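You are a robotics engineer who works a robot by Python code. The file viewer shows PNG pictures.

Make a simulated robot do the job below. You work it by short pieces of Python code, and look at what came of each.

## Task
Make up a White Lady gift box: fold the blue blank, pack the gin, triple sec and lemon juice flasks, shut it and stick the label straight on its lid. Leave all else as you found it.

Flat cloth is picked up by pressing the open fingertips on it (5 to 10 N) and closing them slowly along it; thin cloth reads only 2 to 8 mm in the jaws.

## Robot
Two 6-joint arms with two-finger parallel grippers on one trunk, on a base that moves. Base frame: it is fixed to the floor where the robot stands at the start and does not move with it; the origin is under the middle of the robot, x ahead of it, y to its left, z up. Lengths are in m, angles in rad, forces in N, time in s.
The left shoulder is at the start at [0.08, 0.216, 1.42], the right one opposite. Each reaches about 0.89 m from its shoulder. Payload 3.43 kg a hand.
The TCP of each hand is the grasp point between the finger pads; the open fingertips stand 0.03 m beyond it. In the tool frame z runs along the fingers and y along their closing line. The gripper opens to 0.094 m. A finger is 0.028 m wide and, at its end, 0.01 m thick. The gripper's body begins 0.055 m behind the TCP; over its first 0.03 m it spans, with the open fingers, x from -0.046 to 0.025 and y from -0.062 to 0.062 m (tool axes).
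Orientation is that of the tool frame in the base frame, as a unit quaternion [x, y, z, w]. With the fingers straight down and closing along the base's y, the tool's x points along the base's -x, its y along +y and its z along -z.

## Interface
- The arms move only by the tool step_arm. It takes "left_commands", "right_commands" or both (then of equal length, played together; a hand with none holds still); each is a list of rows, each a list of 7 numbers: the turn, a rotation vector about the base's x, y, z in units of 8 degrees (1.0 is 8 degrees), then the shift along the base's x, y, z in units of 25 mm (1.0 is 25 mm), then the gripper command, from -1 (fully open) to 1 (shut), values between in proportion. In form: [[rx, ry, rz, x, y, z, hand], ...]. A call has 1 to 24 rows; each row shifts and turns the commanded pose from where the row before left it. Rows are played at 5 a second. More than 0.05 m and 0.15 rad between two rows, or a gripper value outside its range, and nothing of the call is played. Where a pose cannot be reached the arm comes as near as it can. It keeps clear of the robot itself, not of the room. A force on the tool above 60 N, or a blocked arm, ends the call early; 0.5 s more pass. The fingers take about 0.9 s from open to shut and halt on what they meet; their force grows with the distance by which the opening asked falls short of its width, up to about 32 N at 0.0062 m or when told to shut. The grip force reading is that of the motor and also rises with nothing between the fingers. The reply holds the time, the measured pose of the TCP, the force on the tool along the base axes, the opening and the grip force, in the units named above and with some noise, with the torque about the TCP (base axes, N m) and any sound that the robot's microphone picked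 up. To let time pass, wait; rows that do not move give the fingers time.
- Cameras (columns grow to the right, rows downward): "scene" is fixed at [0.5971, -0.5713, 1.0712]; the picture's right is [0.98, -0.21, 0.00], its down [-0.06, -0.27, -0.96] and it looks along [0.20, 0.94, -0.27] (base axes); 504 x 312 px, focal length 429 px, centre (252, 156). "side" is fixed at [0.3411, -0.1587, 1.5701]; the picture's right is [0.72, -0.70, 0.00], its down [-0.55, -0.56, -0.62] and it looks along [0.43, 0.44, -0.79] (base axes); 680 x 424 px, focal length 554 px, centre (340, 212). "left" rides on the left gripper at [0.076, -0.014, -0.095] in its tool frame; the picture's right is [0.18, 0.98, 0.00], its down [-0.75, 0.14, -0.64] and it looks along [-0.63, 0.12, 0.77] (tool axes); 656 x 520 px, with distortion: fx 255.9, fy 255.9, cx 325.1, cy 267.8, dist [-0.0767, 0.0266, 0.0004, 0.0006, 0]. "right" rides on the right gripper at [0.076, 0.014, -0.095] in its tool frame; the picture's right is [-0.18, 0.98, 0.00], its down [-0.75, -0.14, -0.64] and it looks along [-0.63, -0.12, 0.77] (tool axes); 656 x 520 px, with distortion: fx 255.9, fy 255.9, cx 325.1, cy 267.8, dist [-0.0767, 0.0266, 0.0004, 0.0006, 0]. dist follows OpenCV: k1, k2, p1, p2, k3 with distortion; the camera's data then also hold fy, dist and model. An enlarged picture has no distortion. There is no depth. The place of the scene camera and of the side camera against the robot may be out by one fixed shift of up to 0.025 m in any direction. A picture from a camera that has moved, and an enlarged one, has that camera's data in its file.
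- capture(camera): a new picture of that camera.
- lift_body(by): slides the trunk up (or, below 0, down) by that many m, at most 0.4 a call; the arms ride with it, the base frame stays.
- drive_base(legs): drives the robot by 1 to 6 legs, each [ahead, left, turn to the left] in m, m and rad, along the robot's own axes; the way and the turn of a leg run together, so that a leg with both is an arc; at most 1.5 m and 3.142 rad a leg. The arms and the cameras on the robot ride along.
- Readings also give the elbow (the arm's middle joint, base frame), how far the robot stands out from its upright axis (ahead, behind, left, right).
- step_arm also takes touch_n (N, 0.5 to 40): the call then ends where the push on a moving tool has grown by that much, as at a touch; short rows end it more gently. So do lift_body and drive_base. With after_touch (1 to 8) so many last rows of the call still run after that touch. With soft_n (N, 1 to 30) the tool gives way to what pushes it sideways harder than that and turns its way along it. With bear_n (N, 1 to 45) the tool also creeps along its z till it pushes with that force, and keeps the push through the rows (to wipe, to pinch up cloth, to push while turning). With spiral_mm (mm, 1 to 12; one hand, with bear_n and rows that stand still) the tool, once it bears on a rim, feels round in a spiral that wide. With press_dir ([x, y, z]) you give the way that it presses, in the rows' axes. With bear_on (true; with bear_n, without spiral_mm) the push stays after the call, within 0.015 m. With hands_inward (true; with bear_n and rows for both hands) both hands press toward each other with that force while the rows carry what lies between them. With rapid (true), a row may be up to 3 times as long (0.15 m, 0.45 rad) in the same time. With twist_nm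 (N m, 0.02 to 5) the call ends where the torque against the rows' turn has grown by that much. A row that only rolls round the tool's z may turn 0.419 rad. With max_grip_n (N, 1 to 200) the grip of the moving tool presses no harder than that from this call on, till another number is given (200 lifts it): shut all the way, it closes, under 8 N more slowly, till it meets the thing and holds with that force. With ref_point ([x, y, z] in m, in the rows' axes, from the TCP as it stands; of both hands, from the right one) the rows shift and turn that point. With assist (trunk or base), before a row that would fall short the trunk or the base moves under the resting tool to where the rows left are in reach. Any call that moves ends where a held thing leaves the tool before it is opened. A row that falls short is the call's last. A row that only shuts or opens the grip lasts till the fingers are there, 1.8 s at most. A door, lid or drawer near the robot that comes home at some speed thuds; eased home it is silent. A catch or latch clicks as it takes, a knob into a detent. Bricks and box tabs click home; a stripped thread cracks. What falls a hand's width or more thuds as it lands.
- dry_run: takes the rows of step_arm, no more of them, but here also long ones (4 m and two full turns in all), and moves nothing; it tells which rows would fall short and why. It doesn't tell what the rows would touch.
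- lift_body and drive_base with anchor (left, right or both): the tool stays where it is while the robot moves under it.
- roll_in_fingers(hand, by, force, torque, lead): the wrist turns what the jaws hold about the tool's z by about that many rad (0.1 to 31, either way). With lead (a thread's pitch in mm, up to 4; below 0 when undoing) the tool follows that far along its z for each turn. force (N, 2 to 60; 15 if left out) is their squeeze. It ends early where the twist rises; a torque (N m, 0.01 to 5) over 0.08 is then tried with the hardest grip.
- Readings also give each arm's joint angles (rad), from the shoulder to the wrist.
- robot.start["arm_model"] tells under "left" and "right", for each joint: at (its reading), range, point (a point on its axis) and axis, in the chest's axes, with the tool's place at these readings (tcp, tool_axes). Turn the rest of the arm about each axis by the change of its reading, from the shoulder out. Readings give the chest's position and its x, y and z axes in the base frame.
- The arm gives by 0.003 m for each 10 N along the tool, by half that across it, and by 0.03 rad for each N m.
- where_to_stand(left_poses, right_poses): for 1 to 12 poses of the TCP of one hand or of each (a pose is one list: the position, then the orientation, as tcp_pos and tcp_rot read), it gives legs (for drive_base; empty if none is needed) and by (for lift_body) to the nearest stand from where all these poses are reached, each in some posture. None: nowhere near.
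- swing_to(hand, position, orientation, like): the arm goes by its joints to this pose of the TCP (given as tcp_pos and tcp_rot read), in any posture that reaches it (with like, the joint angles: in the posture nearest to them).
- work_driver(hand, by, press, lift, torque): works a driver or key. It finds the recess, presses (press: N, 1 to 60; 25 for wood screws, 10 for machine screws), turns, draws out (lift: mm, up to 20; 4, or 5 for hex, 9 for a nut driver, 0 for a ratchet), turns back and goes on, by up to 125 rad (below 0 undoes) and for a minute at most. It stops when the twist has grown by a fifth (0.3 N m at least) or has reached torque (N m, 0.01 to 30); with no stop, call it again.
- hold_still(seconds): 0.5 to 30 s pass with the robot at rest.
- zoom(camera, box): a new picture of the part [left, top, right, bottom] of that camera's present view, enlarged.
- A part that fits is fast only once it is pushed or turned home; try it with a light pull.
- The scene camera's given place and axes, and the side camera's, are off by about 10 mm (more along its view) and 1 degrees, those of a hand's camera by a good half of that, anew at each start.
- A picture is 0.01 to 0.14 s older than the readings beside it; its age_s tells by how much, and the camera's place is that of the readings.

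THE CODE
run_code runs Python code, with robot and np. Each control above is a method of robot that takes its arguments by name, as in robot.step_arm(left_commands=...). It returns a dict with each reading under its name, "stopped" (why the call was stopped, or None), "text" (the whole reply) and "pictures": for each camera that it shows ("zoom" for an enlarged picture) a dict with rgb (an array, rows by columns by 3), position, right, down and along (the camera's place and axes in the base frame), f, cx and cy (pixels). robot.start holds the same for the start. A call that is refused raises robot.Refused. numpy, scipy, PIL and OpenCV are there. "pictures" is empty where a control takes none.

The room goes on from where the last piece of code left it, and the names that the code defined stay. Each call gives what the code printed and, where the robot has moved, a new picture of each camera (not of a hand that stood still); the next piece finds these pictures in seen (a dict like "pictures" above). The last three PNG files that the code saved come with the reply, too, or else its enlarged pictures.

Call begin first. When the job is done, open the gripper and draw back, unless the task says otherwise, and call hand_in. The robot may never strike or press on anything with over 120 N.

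Request:
begin()

```text
The code runs in /workdir/runs/start0.
clock: 0.0
left_tcp_pos: [0.4004, 0.4629, 0.9613]
left_tcp_rot: [0.0, 1.0, 0.0, 0.0]
left_wrist_force: [-0.4, -0.2, 0.5]
left_ft_torque: [0.0, -0.01, 0.02]
left_finger_gap: 0.0939
left_finger_force: 0.1
left_joint angles: [0.656, 0.176, 0.0, 1.822, 0.0, -1.997, -0.656]
left_elbow: [0.1565, 0.2769, 1.0685]
right_tcp_pos: [0.4581, 0.0472, 0.9511]
right_tcp_rot: [0.0, 1.0, 0.001, 0.0]
right_wrist_force: [-0.5, 0.5, 0.5]
right_ft_torque: [-0.01, 0.03, -0.03]
right_finger_gap: 0.0942
right_finger_force: 0.0
right_joint angles: [-0.607, 0.318, 0.0, 1.592, 0.0, -1.908, 0.607]
right_elbow: [0.2001, -0.1301, 1.0873]
trunk travel left (down, up): [-0.751, 0.089]
robot x, y, heading: [-0.0021, 0.0007, -0.001]
stands out: [0.511, 0.332, 0.524, 0.313]
chest position: [0.0002, 0.0009, 1.4204]
chest axes: [[1.0, 0.0, -0.0002], [0.0, 1.0, -0.0001], [0.0002, 0.0001, 1.0]]
at 0 s; pictures: scene, right, left, side
```

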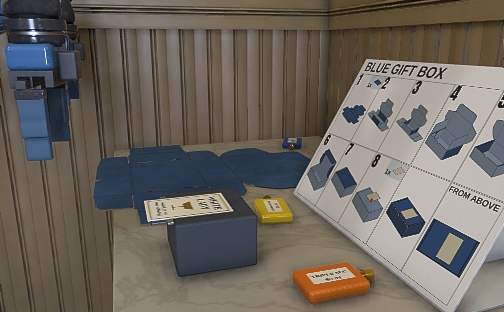

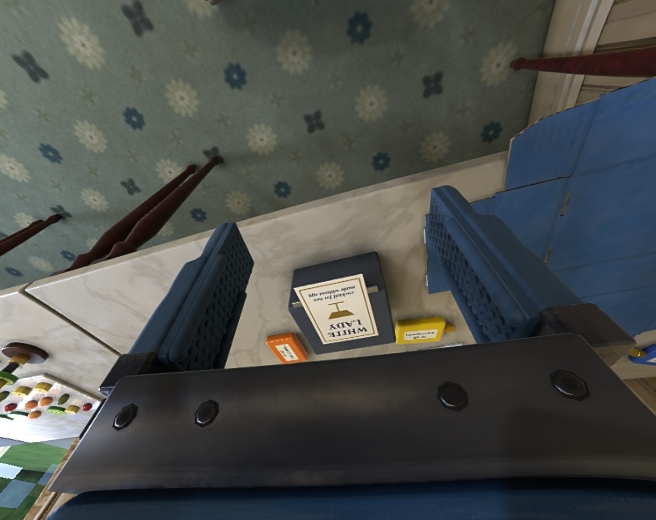

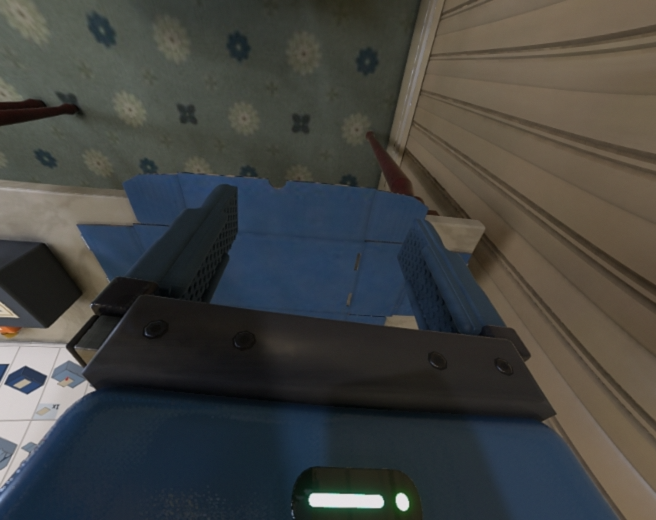

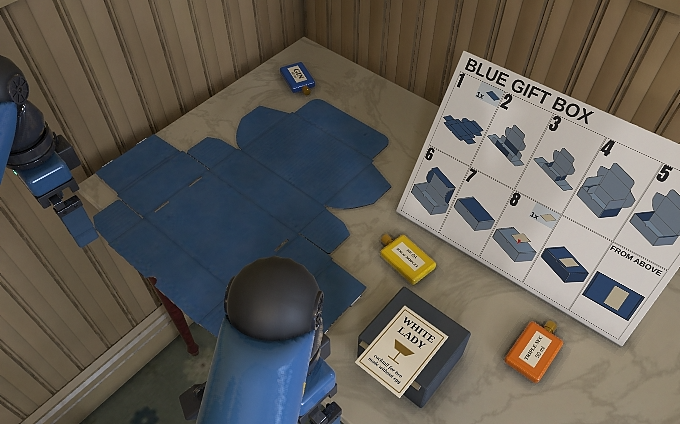

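```python
from PIL import Image
import os, json
def save(p,name):
    Image.fromarray(p['rgb']).save(name)
print(robot.start.keys())
print(robot.start['arm_model'])
for i,b in enumerate([[420,50,560,170],[500,80,680,230],[390,130,540,270]]):
    r=robot.zoom(camera='side',box=b)
    save(r['pictures']['zoom'],f'z{i}.png')
    print(r['text'])
```

```text
dict_keys(['stopped', 'text', 'clock', 'left_tcp_pos', 'left_tcp_rot', 'left_wrist_force', 'left_ft_torque', 'left_finger_gap', 'left_finger_force', 'left_joint angles', 'left_elbow', 'right_tcp_pos', 'right_tcp_rot', 'right_wrist_force', 'right_ft_torque', 'right_finger_gap', 'right_finger_force', 'right_joint angles', 'right_elbow', 'trunk travel left (down, up)', 'robot x, y, heading', 'stands out', 'chest position', 'chest axes', 'pictures', 'arm_model'])
{'left': {'at': [0.65607, 0.17593, 0.0, 1.82125, 0.0, -1.99718, -0.65607], 'range': [[-1.8675, 1.8675], [-1.15192, 2.16421], [0.0, 0.0], [0.03491, 2.56563], [-2.86234, 2.86234], [-2.00713, 2.00713], [-3.00197, 3.00197]], 'point': [[0.0797, 0.2155, 0.1021], [0.0797, 0.2155, 0.0002], [0.0948, 0.2271, -0.1068], [0.1589, 0.2764, -0.3501], [0.2444, 0.3422, -0.3417], [0.4001, 0.4621, -0.2524], [0.4001, 0.4621, -0.3224]], 'axis': [[-0.0002, -0.0001, 1.0], [0.61, -0.7924, 0.0], [0.0, 0.0, 0.0], [0.61, -0.7924, 0.0], [-0.7214, -0.5554, -0.4138], [0.61, -0.7924, 0.0], [-0.0002, -0.0002, 1.0]], 'slides': [False, False, False, False, False, False, False], 'tcp': [0.4002, 0.4622, -0.4574], 'tool_axes': [[-1.0, -0.0001, -0.0002], [-0.0001, 1.0, 0.0002], [0.0002, 0.0002, -1.0]]}, 'right': {'at': [-0.60703, 0.31713, 0.0, 1.59087, -0.00017, -1.90799, 0.60685], 'range': [[-1.8675, 1.8675], [-1.15192, 2.16421], [0.0, 0.0], [0.03491, 2.56563], [-2.86234, 2.86234], [-2.00713, 2.00713],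 [-3.00197, 3.00197]], 'point': [[0.0797, -0.2158, 0.1021], [0.0797, -0.2158, 0.0002], [0.1076, -0.1964, -0.1031], [0.2015, -0.1312, -0.3326], [0.2903, -0.0695, -0.3339], [0.4577, 0.0467, -0.2624], [0.4577, 0.0467, -0.3324]], 'axis': [[0.0002, 0.0001, -1.0], [0.5704, -0.8214, 0.0], [0.0, 0.0, 0.0], [0.5704, -0.8214, 0.0], [0.7751, 0.5382, 0.3311], [0.5703, -0.8214, 0.0001], [0.0003, 0.0001, -1.0]], 'slides': [False, False, False, False, False, False, False], 'tcp': [0.4578, 0.0467, -0.4674], 'tool_axes': [[-1.0, 0.0, -0.0003], [0.0, 1.0, 0.0001], [0.0003, 0.0001, -1.0]]}}
3.53 times; it has an f, cx and cy of its own
2.83 times; it has an f, cx and cy of its own
3.03 times; it has an f, cx and cy of its own
at 0 s; pictures: z0.png, z1.png, z2.png
```

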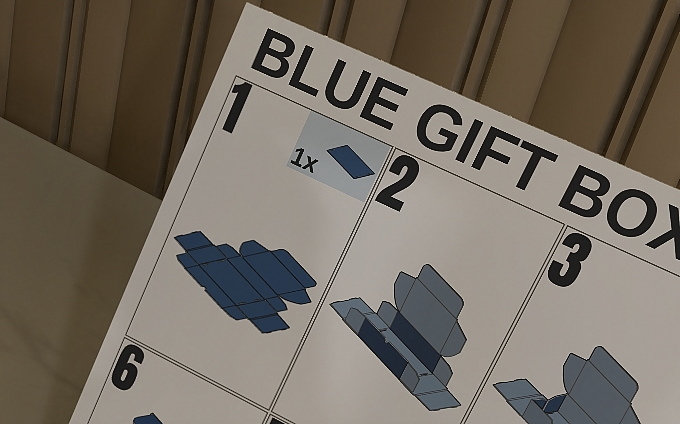

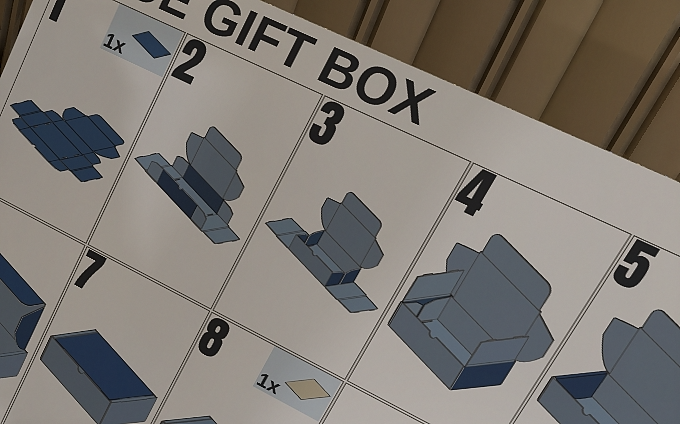

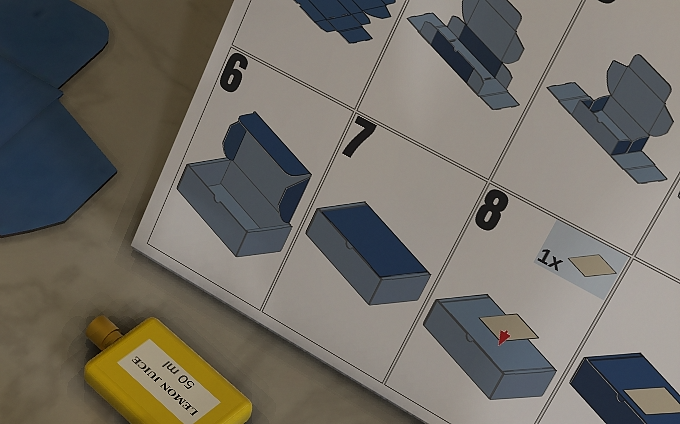

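```python
def Z(cam,box,name):
    r=robot.zoom(camera=cam,box=box)
    p=r['pictures']['zoom']
    save(p,name)
    return p
a=Z('side',[435,100,545,180],'z0.png')
a=Z('side',[520,130,640,225],'z1.png')
a=Z('side',[580,150,680,255],'z2.png')
```

```text
at 0 s; pictures: z0.png, z1.png, z2.png
```

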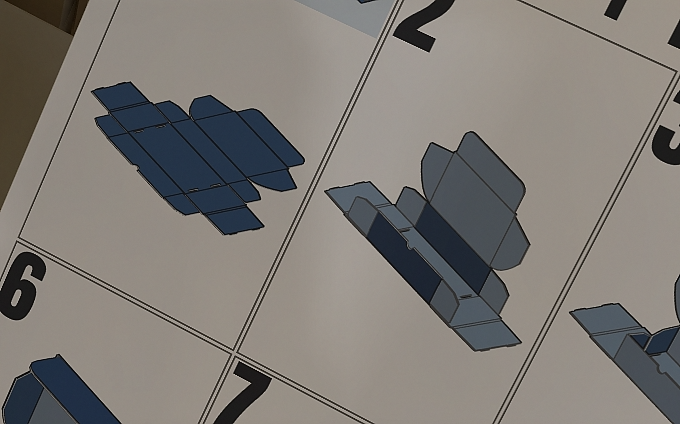

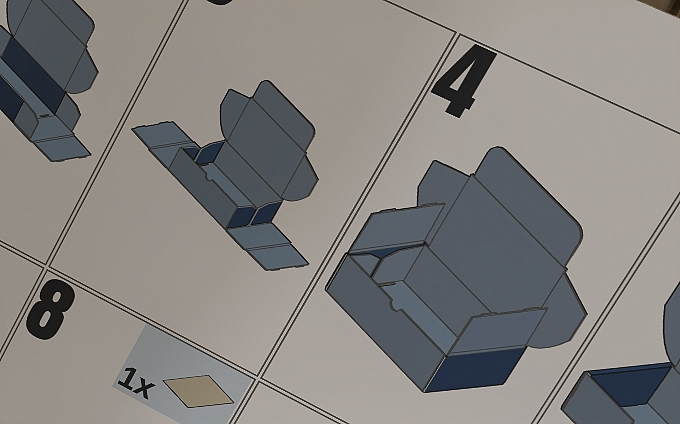

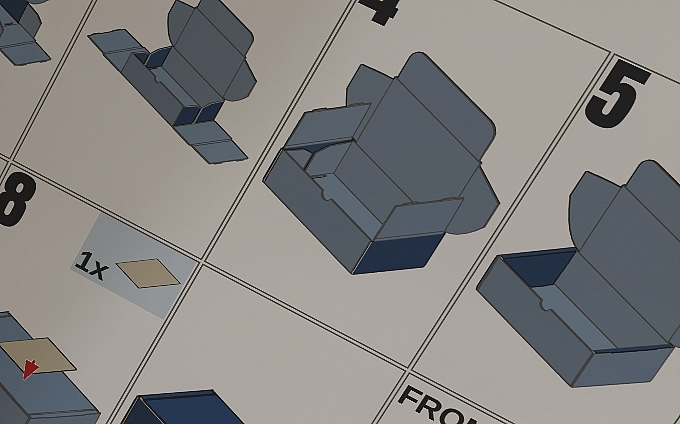

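```python
a=Z('side',[400,150,510,235],'z0.png')
a=Z('side',[480,195,600,295],'z1.png')
a=Z('side',[560,235,680,335],'z2.png')
```

```text
at 0 s; pictures: z0.png, z1.png, z2.png
```

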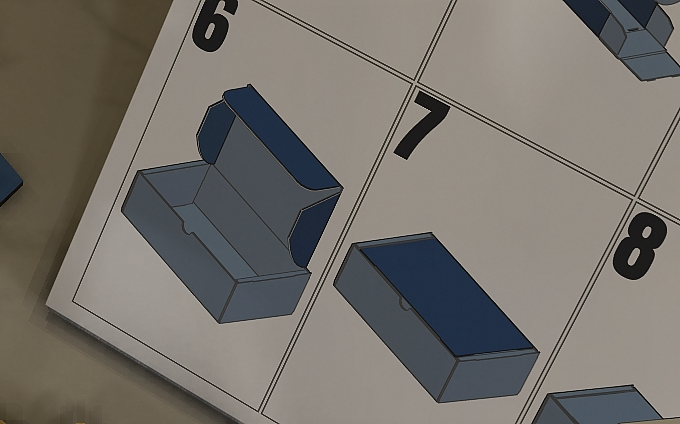

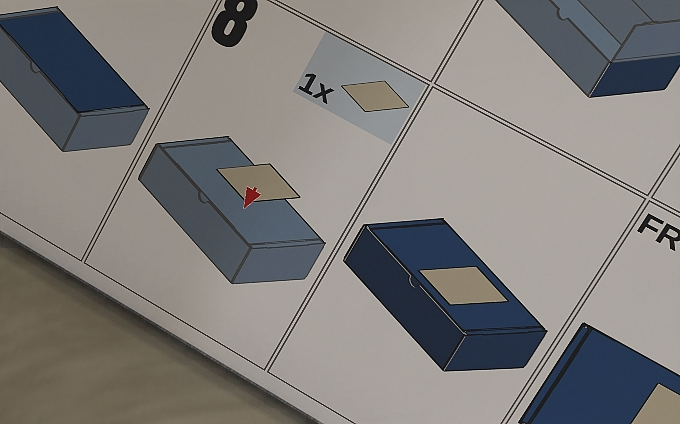

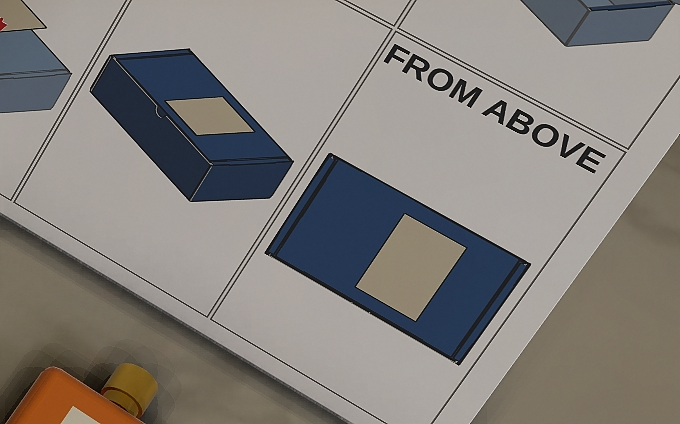

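```python
a=Z('side',[70,80,410,350],'z0.png')
a=Z('scene',[85,125,320,240],'z1.png')
a=Z('scene',[300,60,504,250],'z2.png')
```

```text
at 0 s; pictures: z0.png, z1.png, z2.png
```

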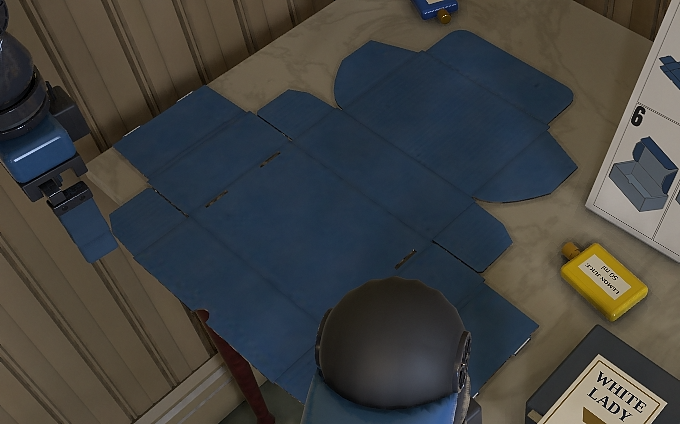

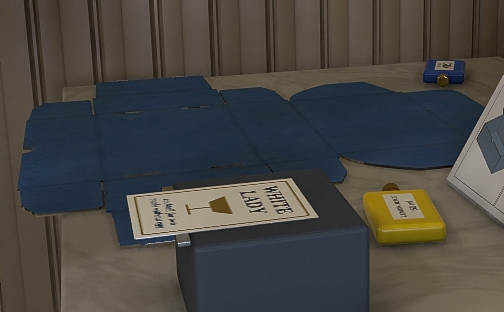

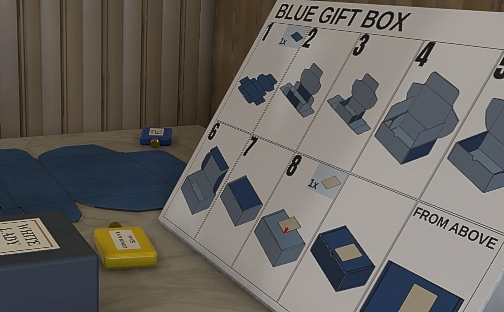

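```python
lib = r'''
import numpy as np, cv2
from PIL import Image
from scipy.spatial.transform import Rotation as Rot
np.set_printoptions(precision=4,suppress=True,linewidth=150)
def save(p,name):
    Image.fromarray(p['rgb'] if isinstance(p,dict) else p).save(name)
def Kof(p):
    return np.array([[p['f'],0,p['cx']],[0,p.get('fy',p['f']) or p['f'],p['cy']],[0,0,1.]])
def Dof(p):
    d=p.get('dist',None)
    return np.zeros(5) if d is None else np.array(d,float)
def Rof(p):
    return np.array([p['right'],p['down'],p['along']],float)
def ray(p,u,v):
    x=cv2.undistortPoints(np.array([[[u,v]]],float),Kof(p),Dof(p))[0,0]
    d=Rof(p).T@np.array([x[0],x[1],1.])
    return np.array(p['position'],float),d/np.linalg.norm(d)
def onz(p,u,v,z):
    o,d=ray(p,u,v); return o+d*(z-o[2])/d[2]
def onplane(p,u,v,pt,n):
    o,d=ray(p,u,v); n=np.array(n,float); return o+d*((np.array(pt)-o)@n)/(d@n)
def proj(p,P):
    P=np.atleast_2d(np.array(P,float))
    c=(P-np.array(p['position']))@Rof(p).T
    x=c[:,0]/c[:,2]; y=c[:,1]/c[:,2]
    k1,k2,p1,p2,k3=Dof(p); r2=x*x+y*y
    f=1+k1*r2+k2*r2*r2+k3*r2**3
    xd=x*f+2*p1*x*y+p2*(r2+2*x*x); yd=y*f+p1*(r2+2*y*y)+2*p2*x*y
    K=Kof(p)
    uv=np.stack([K[0,0]*xd+K[0,2],K[1,1]*yd+K[1,2]],1)
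    uv[c[:,2]<=0.005]=-1e4
    return uv
def tri(obs):
    A=np.zeros((3,3));b=np.zeros(3);rs=[]
    for p,u,v in obs:
        o,d=ray(p,u,v);M=np.eye(3)-np.outer(d,d);A+=M;b+=M@o;rs.append((o,M))
    X=np.linalg.solve(A,b)
    return X,[round(float(np.linalg.norm(M@(X-o))),4) for o,M in rs]
def ortho(p,z,xr,yr,s=1500,grid=0.05,gain=1.0):
    """top view: up=+x, left=+y"""
    H=int((xr[1]-xr[0])*s);W=int((yr[1]-yr[0])*s)
    X=xr[1]-(np.arange(H))/s;Y=yr[1]-(np.arange(W))/s
    XX,YY=np.meshgrid(X,Y,indexing='ij')
    uv=proj(p,np.stack([XX.ravel(),YY.ravel(),np.full(XX.size,z)],1)).astype(np.float32)
    im=cv2.remap(p['rgb'],uv[:,0].reshape(H,W),uv[:,1].reshape(H,W),cv2.INTER_CUBIC)
    im=np.clip(im.astype(float)*gain,0,255).astype(np.uint8).copy()
    if grid:
        for x in np.arange(np.ceil(xr[0]/grid)*grid,xr[1],grid):
            r=int(round((xr[1]-x)*s)); cv2.line(im,(0,r),(8,r),(255,255,0),1); cv2.putText(im,'%.2f'%x,(10,r+4),0,0.4,(255,255,0),1)
            for y in np.arange(np.ceil(yr[0]/grid)*grid,yr[1],grid):
                c=int(round((yr[1]-y)*s)); cv2.drawMarker(im,(c,r),(255,255,0),cv2.MARKER_CROSS,5,1)
        for y in np.arange(np.ceil(yr[0]/grid)*grid,yr[1],grid):
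            c=int(round((yr[1]-y)*s)); cv2.line(im,(c,0),(c,8),(255,255,0),1); cv2.putText(im,'%.2f'%y,(c-14,20),0,0.4,(255,255,0),1)
    return im
'''
open('lib.py','w').write(lib); exec(lib)
S=robot.start['pictures']
print({k:(v if k!='rgb' else v.shape) for k,v in S['left'].items()})
print({k:(v if k!='rgb' else v.shape) for k,v in S['side'].items()})
print('gin cap',tri([(S['side'],307,91),(S['scene'],291,147)]))
print('orange cap',tri([(S['side'],549,326),(S['scene'],367,273)]))
print('label corner',tri([(S['side'],404,306),(S['scene'],221,193)]))
print('label corner',tri([(S['side'],449,335),(S['scene'],234,211)]))
print('label corner',tri([(S['side'],400,398),(S['scene'],147,222),(S['right'],292,288)]))
print('label corner',tri([(S['side'],355,363),(S['scene'],144,201),(S['right'],362,274)]))
print('table corner',tri([(S['side'],81,183),(S['scene'],114,151),(S['left'],485,226)]))
```

```text
{'position': array([0.3246, 0.4478, 1.0555]), 'right': array([-0.1857,  0.9826,  0.0007]), 'down': array([0.7541, 0.142 , 0.6413]), 'along': array([ 0.63  ,  0.1196, -0.7673]), 'f': 255.9, 'cx': 325.1, 'cy': 267.8, 'fy': 255.9, 'dist': array([-0.0767,  0.0266,  0.0004,  0.0006,  0.    ]), 'model': 'radial', 'age_s': 0.014, 'rgb': (520, 656, 3)}
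{'position': array([ 0.3411, -0.1587,  1.5701]), 'right': array([ 0.7181, -0.696 ,  0.    ]), 'down': array([-0.5474, -0.5648, -0.6176]), 'along': array([ 0.4298,  0.4435, -0.7865]), 'f': 553.6, 'cx': 340.0, 'cy': 212.0, 'age_s': 0.061, 'rgb': (424, 680, 3)}
gin cap (array([0.9707, 0.6016, 0.7544]), [0.0037, 0.0037])
orange cap (array([ 0.8588, -0.1016,  0.7626]), [0.0019, 0.0019])
label corner (array([0.6859, 0.0622, 0.8313]), [0.0029, 0.0029])
label corner (array([ 0.6949, -0.0148,  0.8328]), [0.0045, 0.0045])
label corner (array([ 0.578 , -0.0224,  0.8313]), [0.0053, 0.0076, 0.0065])
label corner (array([0.5708, 0.0577, 0.8307]), [0.0073, 0.0065, 0.009])
table corner (array([0.4643, 0.7092, 0.744 ]), [0.0115, 0.0087, 0.003])
at 0 s; pictures: none, as the robot has not moved
```

```python
save(ortho(S['side'],0.748,(0.35,1.1),(-0.25,0.85),s=1000,gain=1.5),'o0.png')
save(ortho(S['left'],0.748,(0.35,1.1),(-0.25,0.85),s=1000,gain=1.5),'o1.png')
```

```text
at 0 s; pictures: o0.png, o1.png
```

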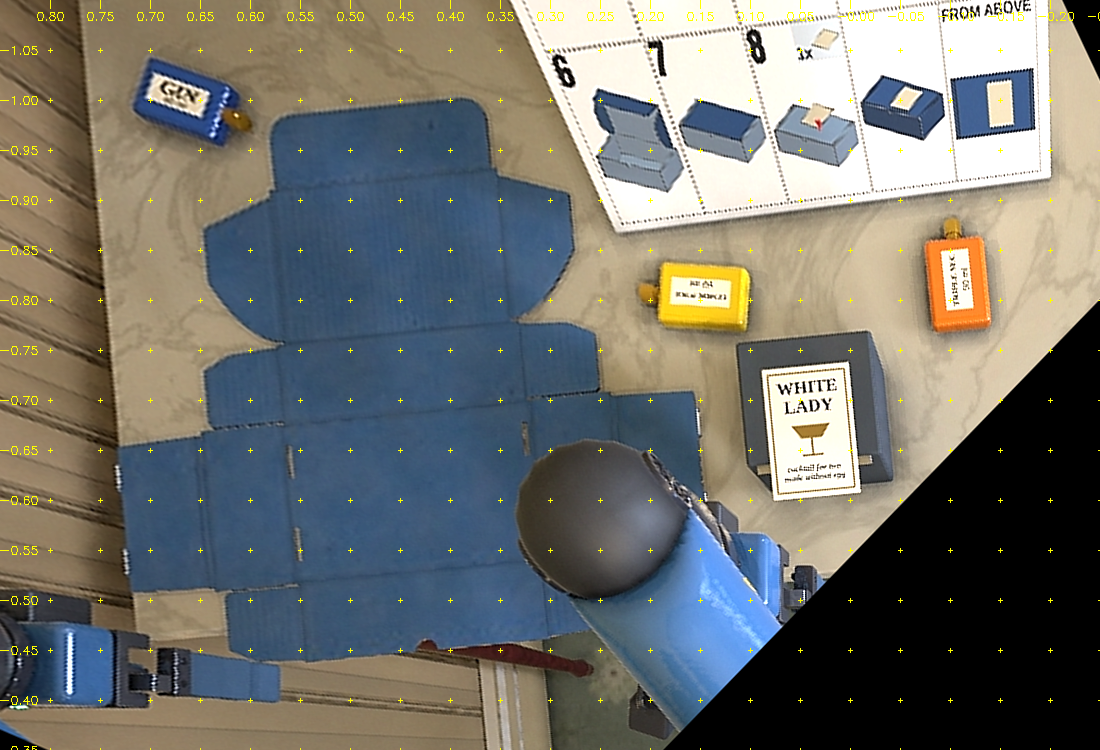

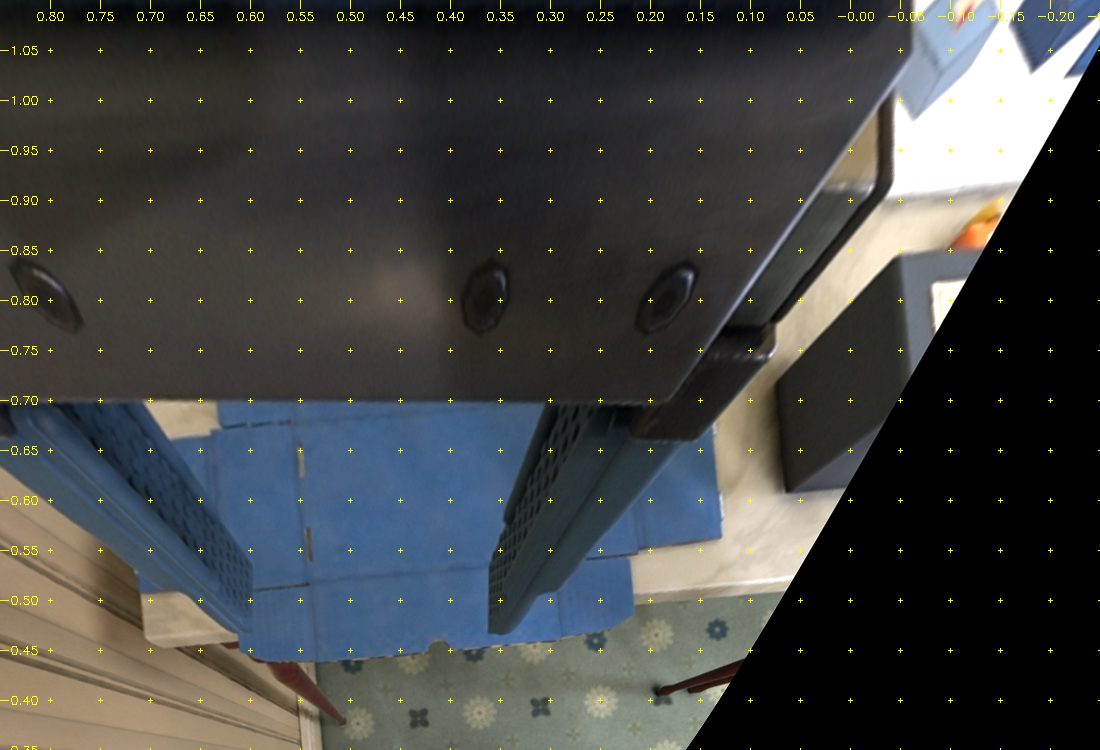

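```python
def Z(cam,box,name,gain=1.0):
    r=robot.zoom(camera=cam,box=box)
    p=r['pictures']['zoom']
    save(np.clip(p['rgb'].astype(float)*gain,0,255).astype(np.uint8),name)
    return p
a=Z('scene',[88,140,190,228],'z0.png',1.6)
a=Z('scene',[200,135,310,205],'z1.png',1.6)
a=Z('scene',[130,180,270,280],'z2.png',1.6)
```

```text
at 0 s; pictures: z0.png, z1.png, z2.png
```

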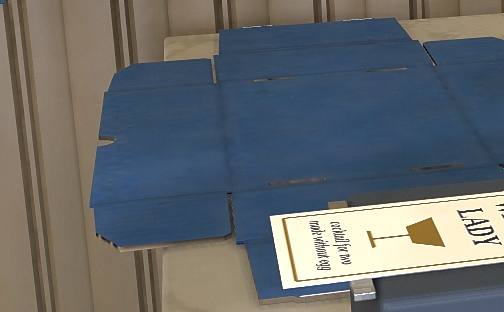

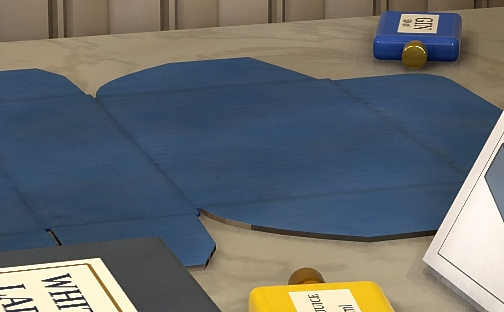

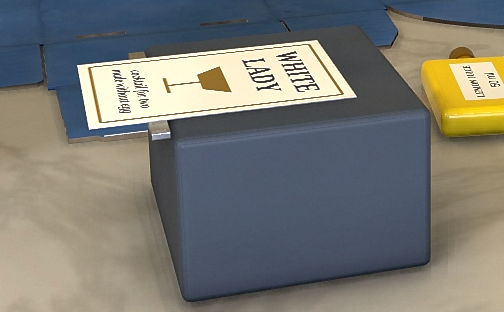

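```python
lib2 = r'''
ST={'r':robot.start}
GRIP={'left':-1.0,'right':-1.0}
def upd(r):
    ST['r']=r; return r
def pos(h): return np.array(ST['r'][h+'_tcp_pos'],float)
def rot(h): return Rot.from_quat(ST['r'][h+'_tcp_rot'])
def frc(h): return np.array(ST['r'][h+'_wrist_force'],float)
def nrm(v): v=np.array(v,float); return v/np.linalg.norm(v)
def Rzx(z,x):
    z=nrm(z); x=np.array(x,float); x=nrm(x-z*(x@z)); return Rot.from_matrix(np.stack([x,np.cross(z,x),z],1))
def Rzy(z,y):
    z=nrm(z); y=np.array(y,float); y=nrm(y-z*(y@z)); return Rot.from_matrix(np.stack([np.cross(y,z),y,z],1))
def g_of(gap): return float(np.clip(1-2*gap/0.094,-1,1))
U8=np.radians(8)
def show(hs=('left','right')):
    r=ST['r']
    for h in hs:
        M=rot(h).as_matrix()
        print(h,'p',pos(h),'z',M[:,2].round(3),'x',M[:,0].round(2),'F',frc(h),'gap',r[h+'_finger_gap'],'gf',r[h+'_finger_force'],'q',np.round(r[h+'_joint angles'],2))
    extra=[l for l in r['text'].split('\n') if not any(l.startswith(k) for k in ('clock','left_','right_','trunk travel','robot x','stands out','chest'))]
    print('t',r['clock'],'stopped',r['stopped'],extra)
def seg_n(p0,R0,p1,R1,v,w):
    return max(1,int(np.ceil(max(np.linalg.norm(p1-p0)/v,(R1*R0.inv()).magnitude()/w)-1e-9)))
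def rows_from(p0,R0,poses,gs):
    rows=[]
    for (p,R),g in zip(poses,gs):
        rows.append(list((R*R0.inv()).as_rotvec()/U8)+list((p-p0)/0.025)+[float(g)]); p0,R0=p,R
    return [[float(x) for x in r] for r in rows]
def interp(p0,R0,p1,R1,n):
    rv=(R1*R0.inv()).as_rotvec()
    return [(p0+(p1-p0)*k/n,Rot.from_rotvec(rv*k/n)*R0) for k in range(1,n+1)]
def play(rowsd,**kw):
    n=len(next(iter(rowsd.values())))
    for i in range(0,n,24):
        a={h+'_commands':rw[i:i+24] for h,rw in rowsd.items()}
        r=upd(robot.step_arm(**a,**kw))
        if r['stopped']: print('STOP:',r['stopped']); break
    return r
def mv(h,p=None,R=None,g=None,v=0.03,w=0.12,hold=0,**kw):
    p0,R0=pos(h),rot(h)
    p1=p0 if p is None else np.array(p,float); R1=R0 if R is None else R
    if g is not None: GRIP[h]=g
    n=seg_n(p0,R0,p1,R1,v,w)
    ps=interp(p0,R0,p1,R1,n)+[(p1,R1)]*hold
    return play({h:rows_from(p0,R0,ps,[GRIP[h]]*len(ps))},**kw)
def rel(h,d,v=0.02,hold=0,**kw):
    d=np.array(d,float); n=max(1,int(np.ceil(np.linalg.norm(d)/v-1e-9)))
    rows=[[0,0,0]+[float(x) for x in d/n/0.025]+[GRIP[h]]]*n+[[0,0,0,0,0,0,GRIP[h]]]*hold
    return play({h:rows},**kw)
def grip(h,g,n=3,**kw):
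    GRIP[h]=g
    return play({h:[[0,0,0,0,0,0,float(g)]]*n},**kw)
def path(h,poses,v=0.03,w=0.12,hold=0,**kw):
    p0,R0=pos(h),rot(h); ps=[]; a,A=p0,R0
    for p,R in poses:
        p=np.array(p,float); ps+=interp(a,A,p,R,seg_n(a,A,p,R,v,w)); a,A=p,R
    ps+=[(a,A)]*hold
    return play({h:rows_from(p0,R0,ps,[GRIP[h]]*len(ps))},**kw)
def dry(h,poses):
    p0,R0=pos(h),rot(h)
    rows=rows_from(p0,R0,[(np.array(p,float),R) for p,R in poses],[GRIP[h]]*len(poses))
    r=robot.dry_run(**{h+'_commands':rows}); print(r['text']); return r
def cap(c):
    return robot.capture(camera=c)['pictures'][c]
def Z(cam,box,name,gain=1.0):
    r=robot.zoom(camera=cam,box=box)
    p=r['pictures']['zoom']
    save(np.clip(p['rgb'].astype(float)*gain,0,255).astype(np.uint8),name)
    return p
AM=robot.start['arm_model']
def fk(h,q,chest=None,axes=None,allp=False):
    m=AM[h]; R=np.eye(3); t=np.zeros(3); pts=[]
    for i in range(7):
        a=np.array(m['axis'][i],float); c=np.array(m['point'][i],float)
        pts.append(R@c+t)
        if np.linalg.norm(a)<0.5: continue
        Ri=Rot.from_rotvec(nrm(a)*(q[i]-m['at'][i])).as_matrix()
        t=R@(c-Ri@c)+t; R=R@Ri
    p=R@np.array(m['tcp'])+t; M=R@np.array(m['tool_axes']).T
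    C=np.array(ST['r']['chest position'] if chest is None else chest,float); A=np.array(ST['r']['chest axes'] if axes is None else axes,float).T
    if allp: return A@p+C,A@M,[A@x+C for x in pts]
    return A@p+C,A@M
from scipy.optimize import least_squares
JI=[0,1,3,4,5,6]
def ik(h,p,R,q0=None,chest=None,axes=None):
    m=AM[h]; q0=np.array(ST['r'][h+'_joint angles'] if q0 is None else q0,float)
    lo=np.array([m['range'][i][0] for i in JI]); hi=np.array([m['range'][i][1] for i in JI])
    Mt=R.as_matrix()
    def f(x):
        q=np.zeros(7); q[JI]=x; pp,M=fk(h,q,chest,axes)
        return np.r_[pp-p,0.2*Rot.from_matrix(M@Mt.T).as_rotvec()]
    s=least_squares(f,np.clip(q0[JI],lo+1e-4,hi-1e-4),bounds=(lo,hi),max_nfev=60)
    q=np.zeros(7); q[JI]=s.x
    return q,float(np.linalg.norm(s.fun))
'''
open('lib2.py','w').write(lib2); exec(lib2)
print(fk('left',robot.start['left_joint angles']))
mv('left',[0.36,0.40,0.96],Rzx([-0.3,0.1,-1],[-1,0,0]),hold=1); show()
```

```text
(array([0.4004, 0.4631, 0.9631]), array([[-1.    , -0.0001,  0.0008],
       [-0.0001,  1.    ,  0.0007],
       [-0.0008,  0.0007, -1.    ]]))
left p [0.3972 0.4555 0.9607] z [-0.024  0.016 -1.   ] x [-1.   -0.    0.02] F [-0.2 -0.6  0.8] gap 0.0939 gf 0.1 q [ 0.64  0.16  0.    1.83 -0.03 -2.01 -0.65]
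right p [0.4584 0.0472 0.9508] z [ 0.     0.002 -1.   ] x [-1.  0.  0.] F [ 0.1 -0.4 -0.3] gap 0.0942 gf 0.1 q [-0.61  0.32  0.    1.59  0.   -1.91  0.61]
t 0.6 stopped None ['left hand out of reach, approached as far as the arm can: row 1 (row 1: joint 5 at its end (1 is at the shoulder); short by 0.017 m and 0.07 rad)', "left joints allow a turn about the tool's z of: [2.269, -3.665]"]
at 1 s; pictures: scene, left, side
```

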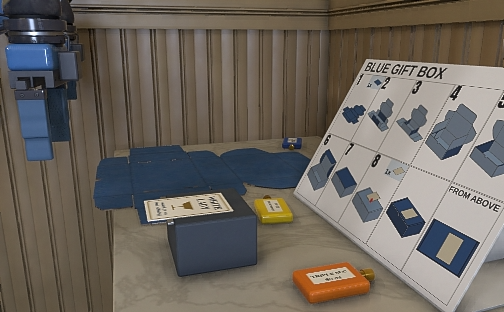

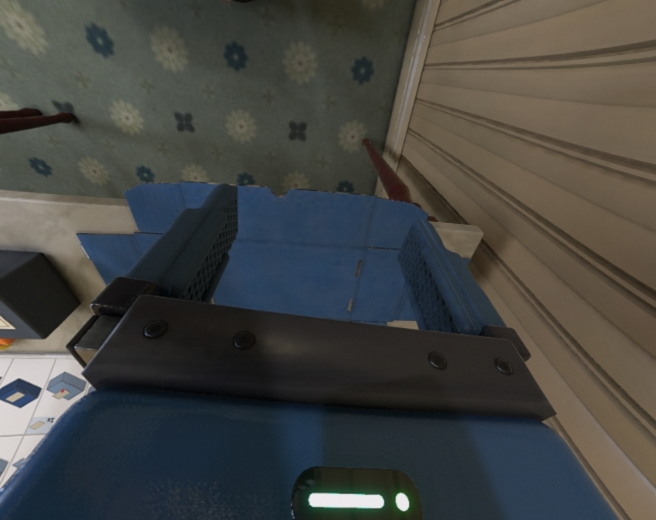

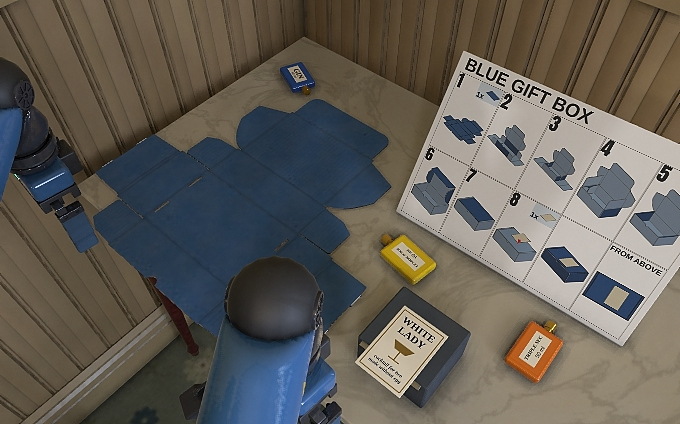

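```python
R0=Rzx([0,0,-1],[-1,0,0])
mv('left',[0.41,0.46,0.95],R0)
R1=Rot.from_euler('z',150,degrees=True)*R0
print(ik('left',np.array([0.41,0.46,0.95]),R1,q0=[0.64,0.16,0,1.8,0,-2,2]))
r=dry('left',[([0.41,0.46,0.95],Rot.from_euler('z',75,degrees=True)*R0),([0.41,0.46,0.95],R1)])
```

```text
(array([ 0.6358,  0.1815,  0.    ,  1.7721,  0.0001, -1.9535,  1.9821]), 9.06018400380517e-11)
every row is in reach
at 1 s; pictures: scene, left, side
```

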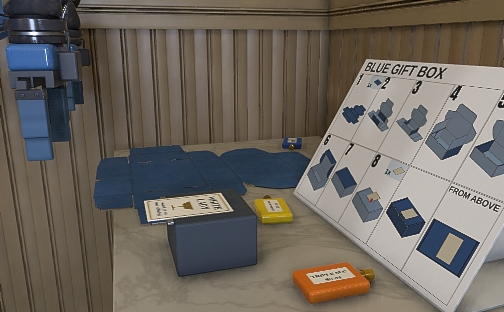

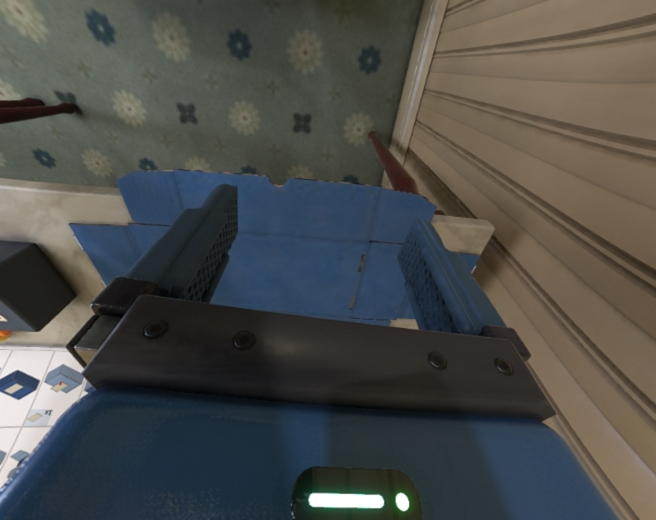

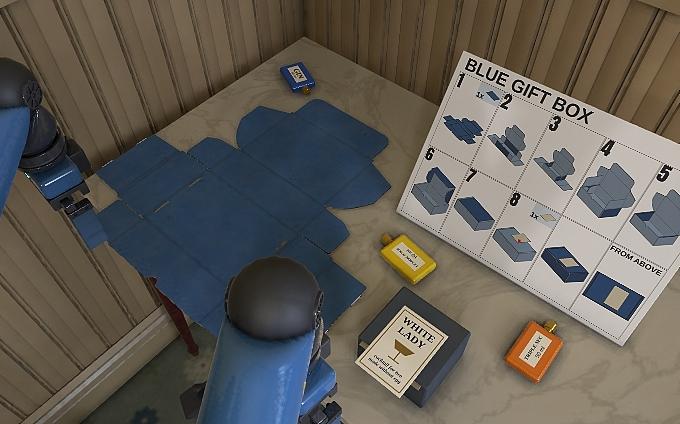

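```python
L0=cap('left')
mv('left',[0.41,0.46,0.95],Rot.from_euler('z',90,degrees=True)*R0,hold=1); L1=cap('left')
Z('scene',[0,0,130,170],'z0.png',1.5)
mv('left',[0.41,0.46,0.95],Rot.from_euler('z',170,degrees=True)*R0,hold=1); L2=cap('left')
save(L1,'z1.png')
save(ortho(L2,0.0,(-0.6,0.9),(-0.6,1.0),s=500,grid=0.1,gain=1.5),'o0.png')
show()
```

```text
left p [0.4099 0.46   0.9511] z [-0.008  0.001 -1.   ] x [ 0.98 -0.18 -0.01] F [ 0.1  0.4 -0.6] gap 0.0939 gf 0.1 q [ 0.63  0.19  0.    1.77 -0.   -1.96  2.33]
right p [0.4584 0.0473 0.9508] z [ 0.     0.002 -1.   ] x [-1.  0.  0.] F [-0.7  0.4  0.7] gap 0.0942 gf 0.0 q [-0.61  0.32  0.    1.59  0.   -1.91  0.61]
t 7.2 stopped None ["left joints allow a turn about the tool's z of: [5.236, -0.524]"]
at 7 s; pictures: scene, left, side, z0.png, z1.png, o0.png
```

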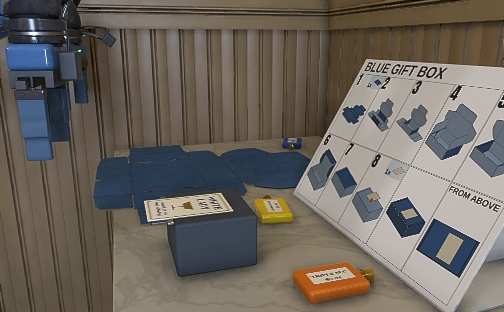

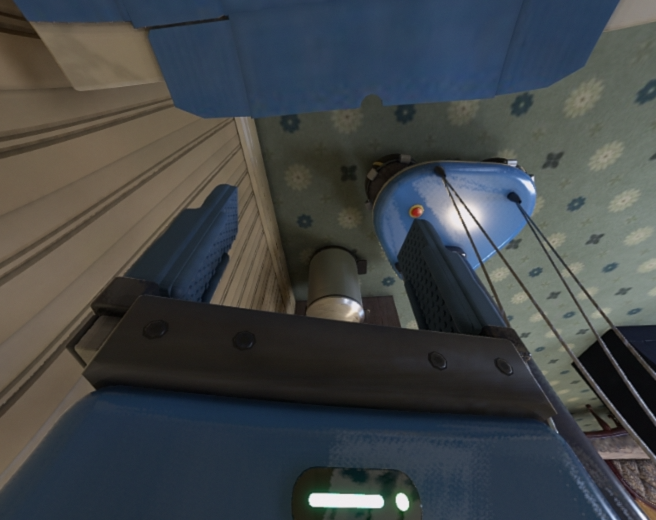

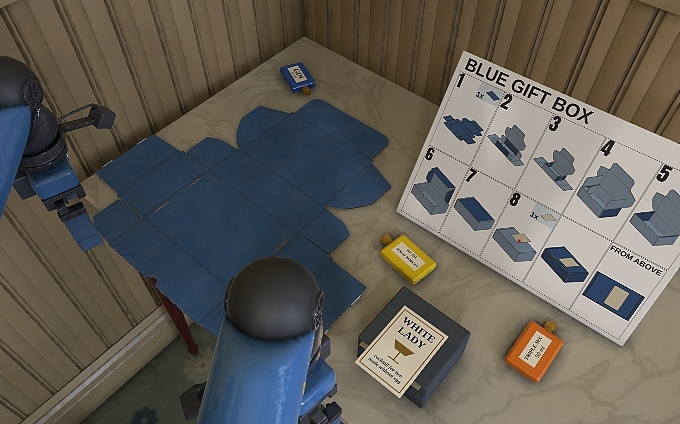

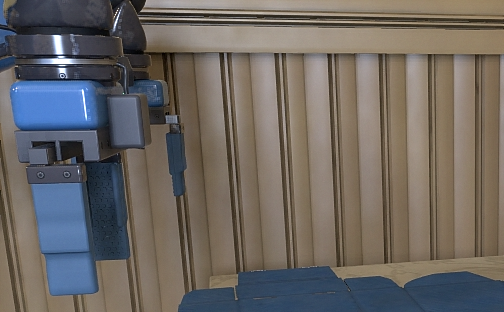

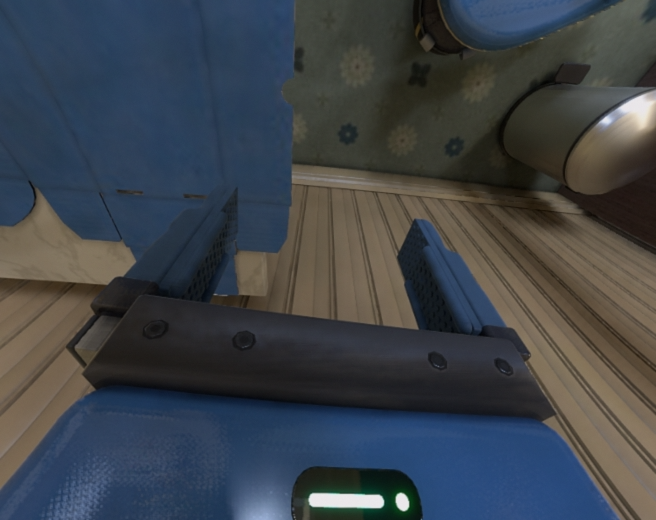

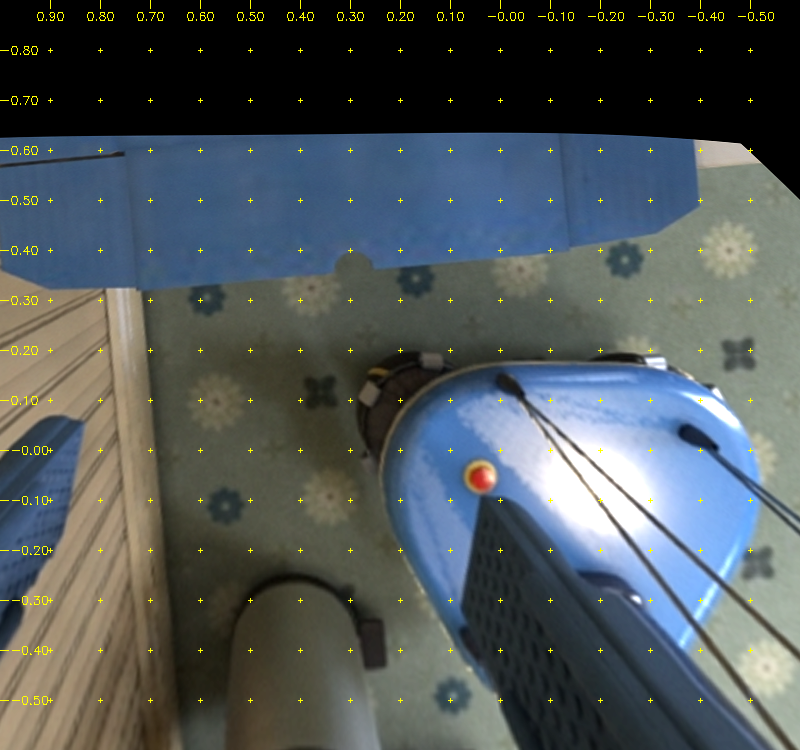

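```python
mv('left',[0.42,0.40,0.95],Rot.from_euler('z',85,degrees=True)*R0)
mv('right',[0.47,-0.18,0.95],R0)
mv('left',[0.47,0.18,0.95],R0)
show()
r=upd(robot.drive_base(legs=[[0.08,0.0,0.0],[0.0,0.24,0.0],[0,0,0.082]]))
print(r['text'])
```

```text
left p [0.4699 0.1791 0.9495] z [ 0.  0. -1.] x [-1.  0.  0.] F [-0.4  0.4  0.6] gap 0.0939 gf 0.1 q [-0.09  0.13  0.    1.84  0.   -1.97  0.09]
right p [ 0.4697 -0.1799  0.9505] z [ 0.     0.002 -1.   ] x [-1.  0.  0.] F [-0.3  0.1  1.5] gap 0.0942 gf 0.0 q [-0.09  0.13  0.    1.84  0.   -1.97  0.09]
t 15.5 stopped None ["left joints allow a turn about the tool's z of: [2.967, -2.793]"]
clock: 19.2
left_tcp_pos: [0.5363, 0.4546, 0.9506]
left_tcp_rot: [-0.041, 0.999, 0.001, 0.0]
left_wrist_force: [0.1, 0.5, -0.4]
left_ft_torque: [0.02, 0.0, -0.01]
left_finger_gap: 0.0939
left_finger_force: 0.0
left_joint angles: [-0.093, 0.133, 0.0, 1.84, 0.0, -1.972, 0.094]
left_elbow: [0.231, 0.4626, 1.0657]
right_tcp_pos: [0.5644, 0.0967, 0.9499]
right_tcp_rot: [-0.039, 0.999, 0.001, -0.001]
right_wrist_force: [-0.4, 0.2, -0.1]
right_ft_torque: [0.04, -0.04, -0.01]
right_finger_gap: 0.0942
right_finger_force: 0.1
right_joint angles: [-0.091, 0.134, 0.0, 1.841, 0.0, -1.974, 0.091]
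right_elbow: [0.2625, 0.0443, 1.0622]
trunk travel left (down, up): [-0.751, 0.089]
robot x, y, heading: [0.0826, 0.2403, 0.076]
stands out: [0.516, 0.382, 0.382, 0.383]
chest position: [0.0803, 0.2383, 1.42]
chest axes: [[0.9969, 0.0792, -0.0002], [-0.0792, 0.9969, 0.0017], [0.0003, -0.0017, 1.0]]
at 19 s; pictures: scene, right, left, side
```

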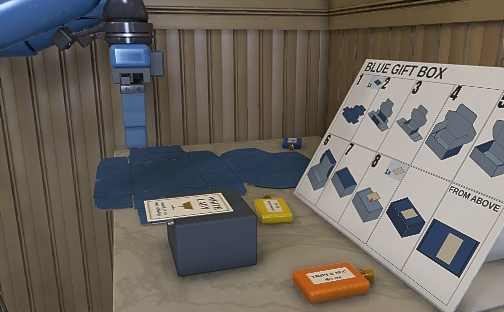

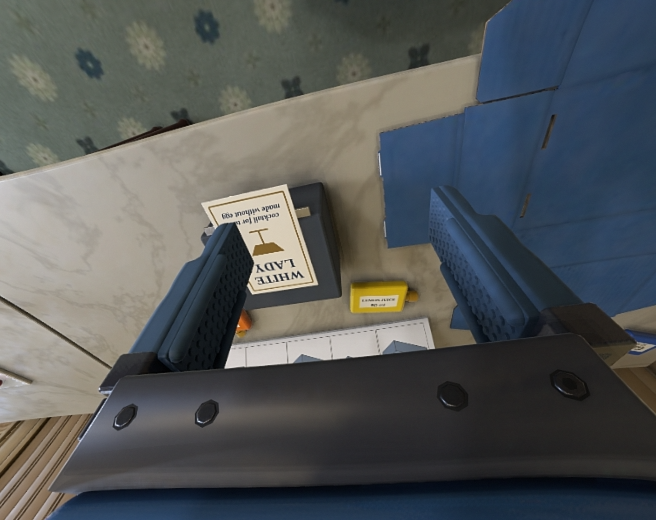

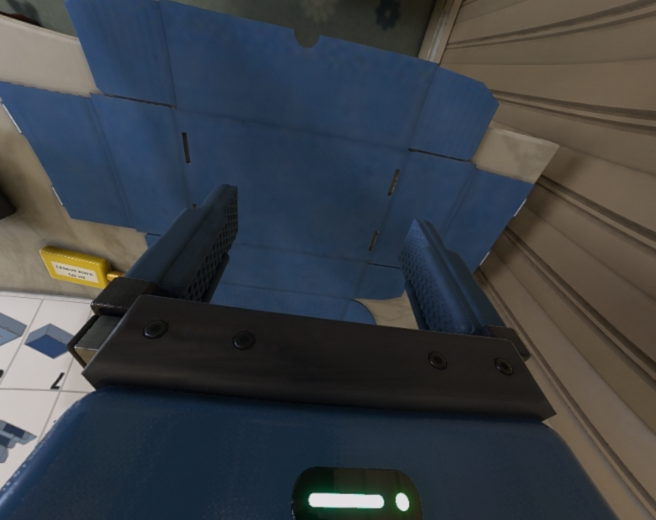

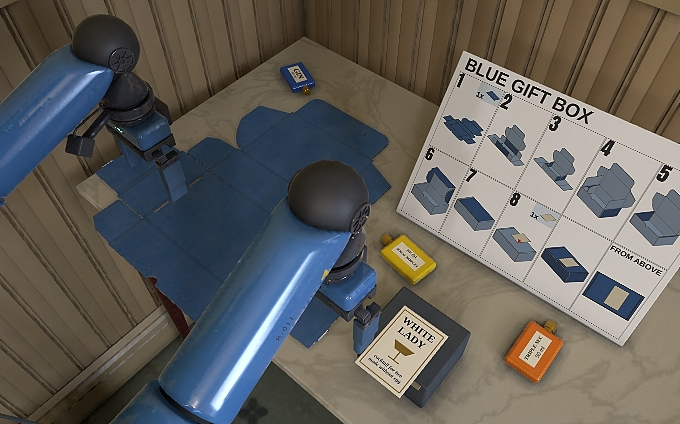

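```python
TH=0.082
def Rz(deg): return Rot.from_euler('z',deg,degrees=True)
RD=Rz(np.degrees(TH))*R0
CAL=[]
def calshot(h):
    upd(robot.hold_still(seconds=0.5))
    p=cap(h); z=robot.zoom(camera=h,box=[130,0,530,317])['pictures']['zoom']
    CAL.append(dict(h=h,p=p,z=z,tp=pos(h),tR=rot(h)))
GRIP['left']=1.0; GRIP['right']=1.0
mv('right',[0.56,-0.05,0.95],RD,hold=2); calshot('right')
for p,a in [([0.58,0.45,0.95],0),([0.66,0.40,0.95],0),([0.62,0.40,0.94],-50),([0.60,0.45,0.94],60),([0.58,0.42,0.92],130),([0.58,0.3,0.90],-110)]:
    if a==-110: mv('left',[0.58,0.35,0.93],RD)
    mv('left',p,Rz(a)*RD); calshot('left'); print(pos('left'),ST['r']['stopped'])
mv('left',[0.50,0.55,0.95],RD)
print({k:(v if k!='rgb' else v.shape) for k,v in CAL[1]['z'].items()})
save(np.vstack([np.hstack([c['p']['rgb'][:330] for c in CAL[1:4]]),np.hstack([c['p']['rgb'][:330] for c in CAL[4:7]])]),'o0.png')
show()
```

```text
[0.5791 0.4487 0.9505] None
[0.6598 0.401  0.9498] None
[0.6203 0.3993 0.9404] None
[0.5993 0.4508 0.9409] None
[0.5804 0.4205 0.9205] None
[0.58   0.3008 0.9007] None
{'position': array([0.5056, 0.4274, 1.045 ]), 'right': array([-0.2623,  0.965 ,  0.0009]), 'down': array([0.7412, 0.2008, 0.6405]), 'along': array([ 0.6179,  0.1687, -0.7679]), 'f': 398.3, 'cx': 320.9, 'cy': 441.1, 'age_s': 0.026, 'rgb': (521, 656, 3)}
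left p [0.4986 0.5504 0.9488] z [ 0.    -0.004 -1.   ] x [-1.   -0.08  0.  ] F [ 0.   0.2 -0.9] gap 0.0 gf 25.1 q [ 0.16  0.07  0.    1.92  0.   -1.98 -0.16]
right p [ 0.5579 -0.0475  0.9503] z [ 0.002 -0.004 -1.   ] x [-1.   -0.08 -0.  ] F [-0.2 -0.6  0. ] gap 0.0 gf 24.4 q [ 0.29  0.13  0.    1.85 -0.   -1.97 -0.29]
t 47.0 stopped None ["left joints allow a turn about the tool's z of: [2.793, -3.142]"]
at 47 s; pictures: scene, right, left, side, o0.png
```

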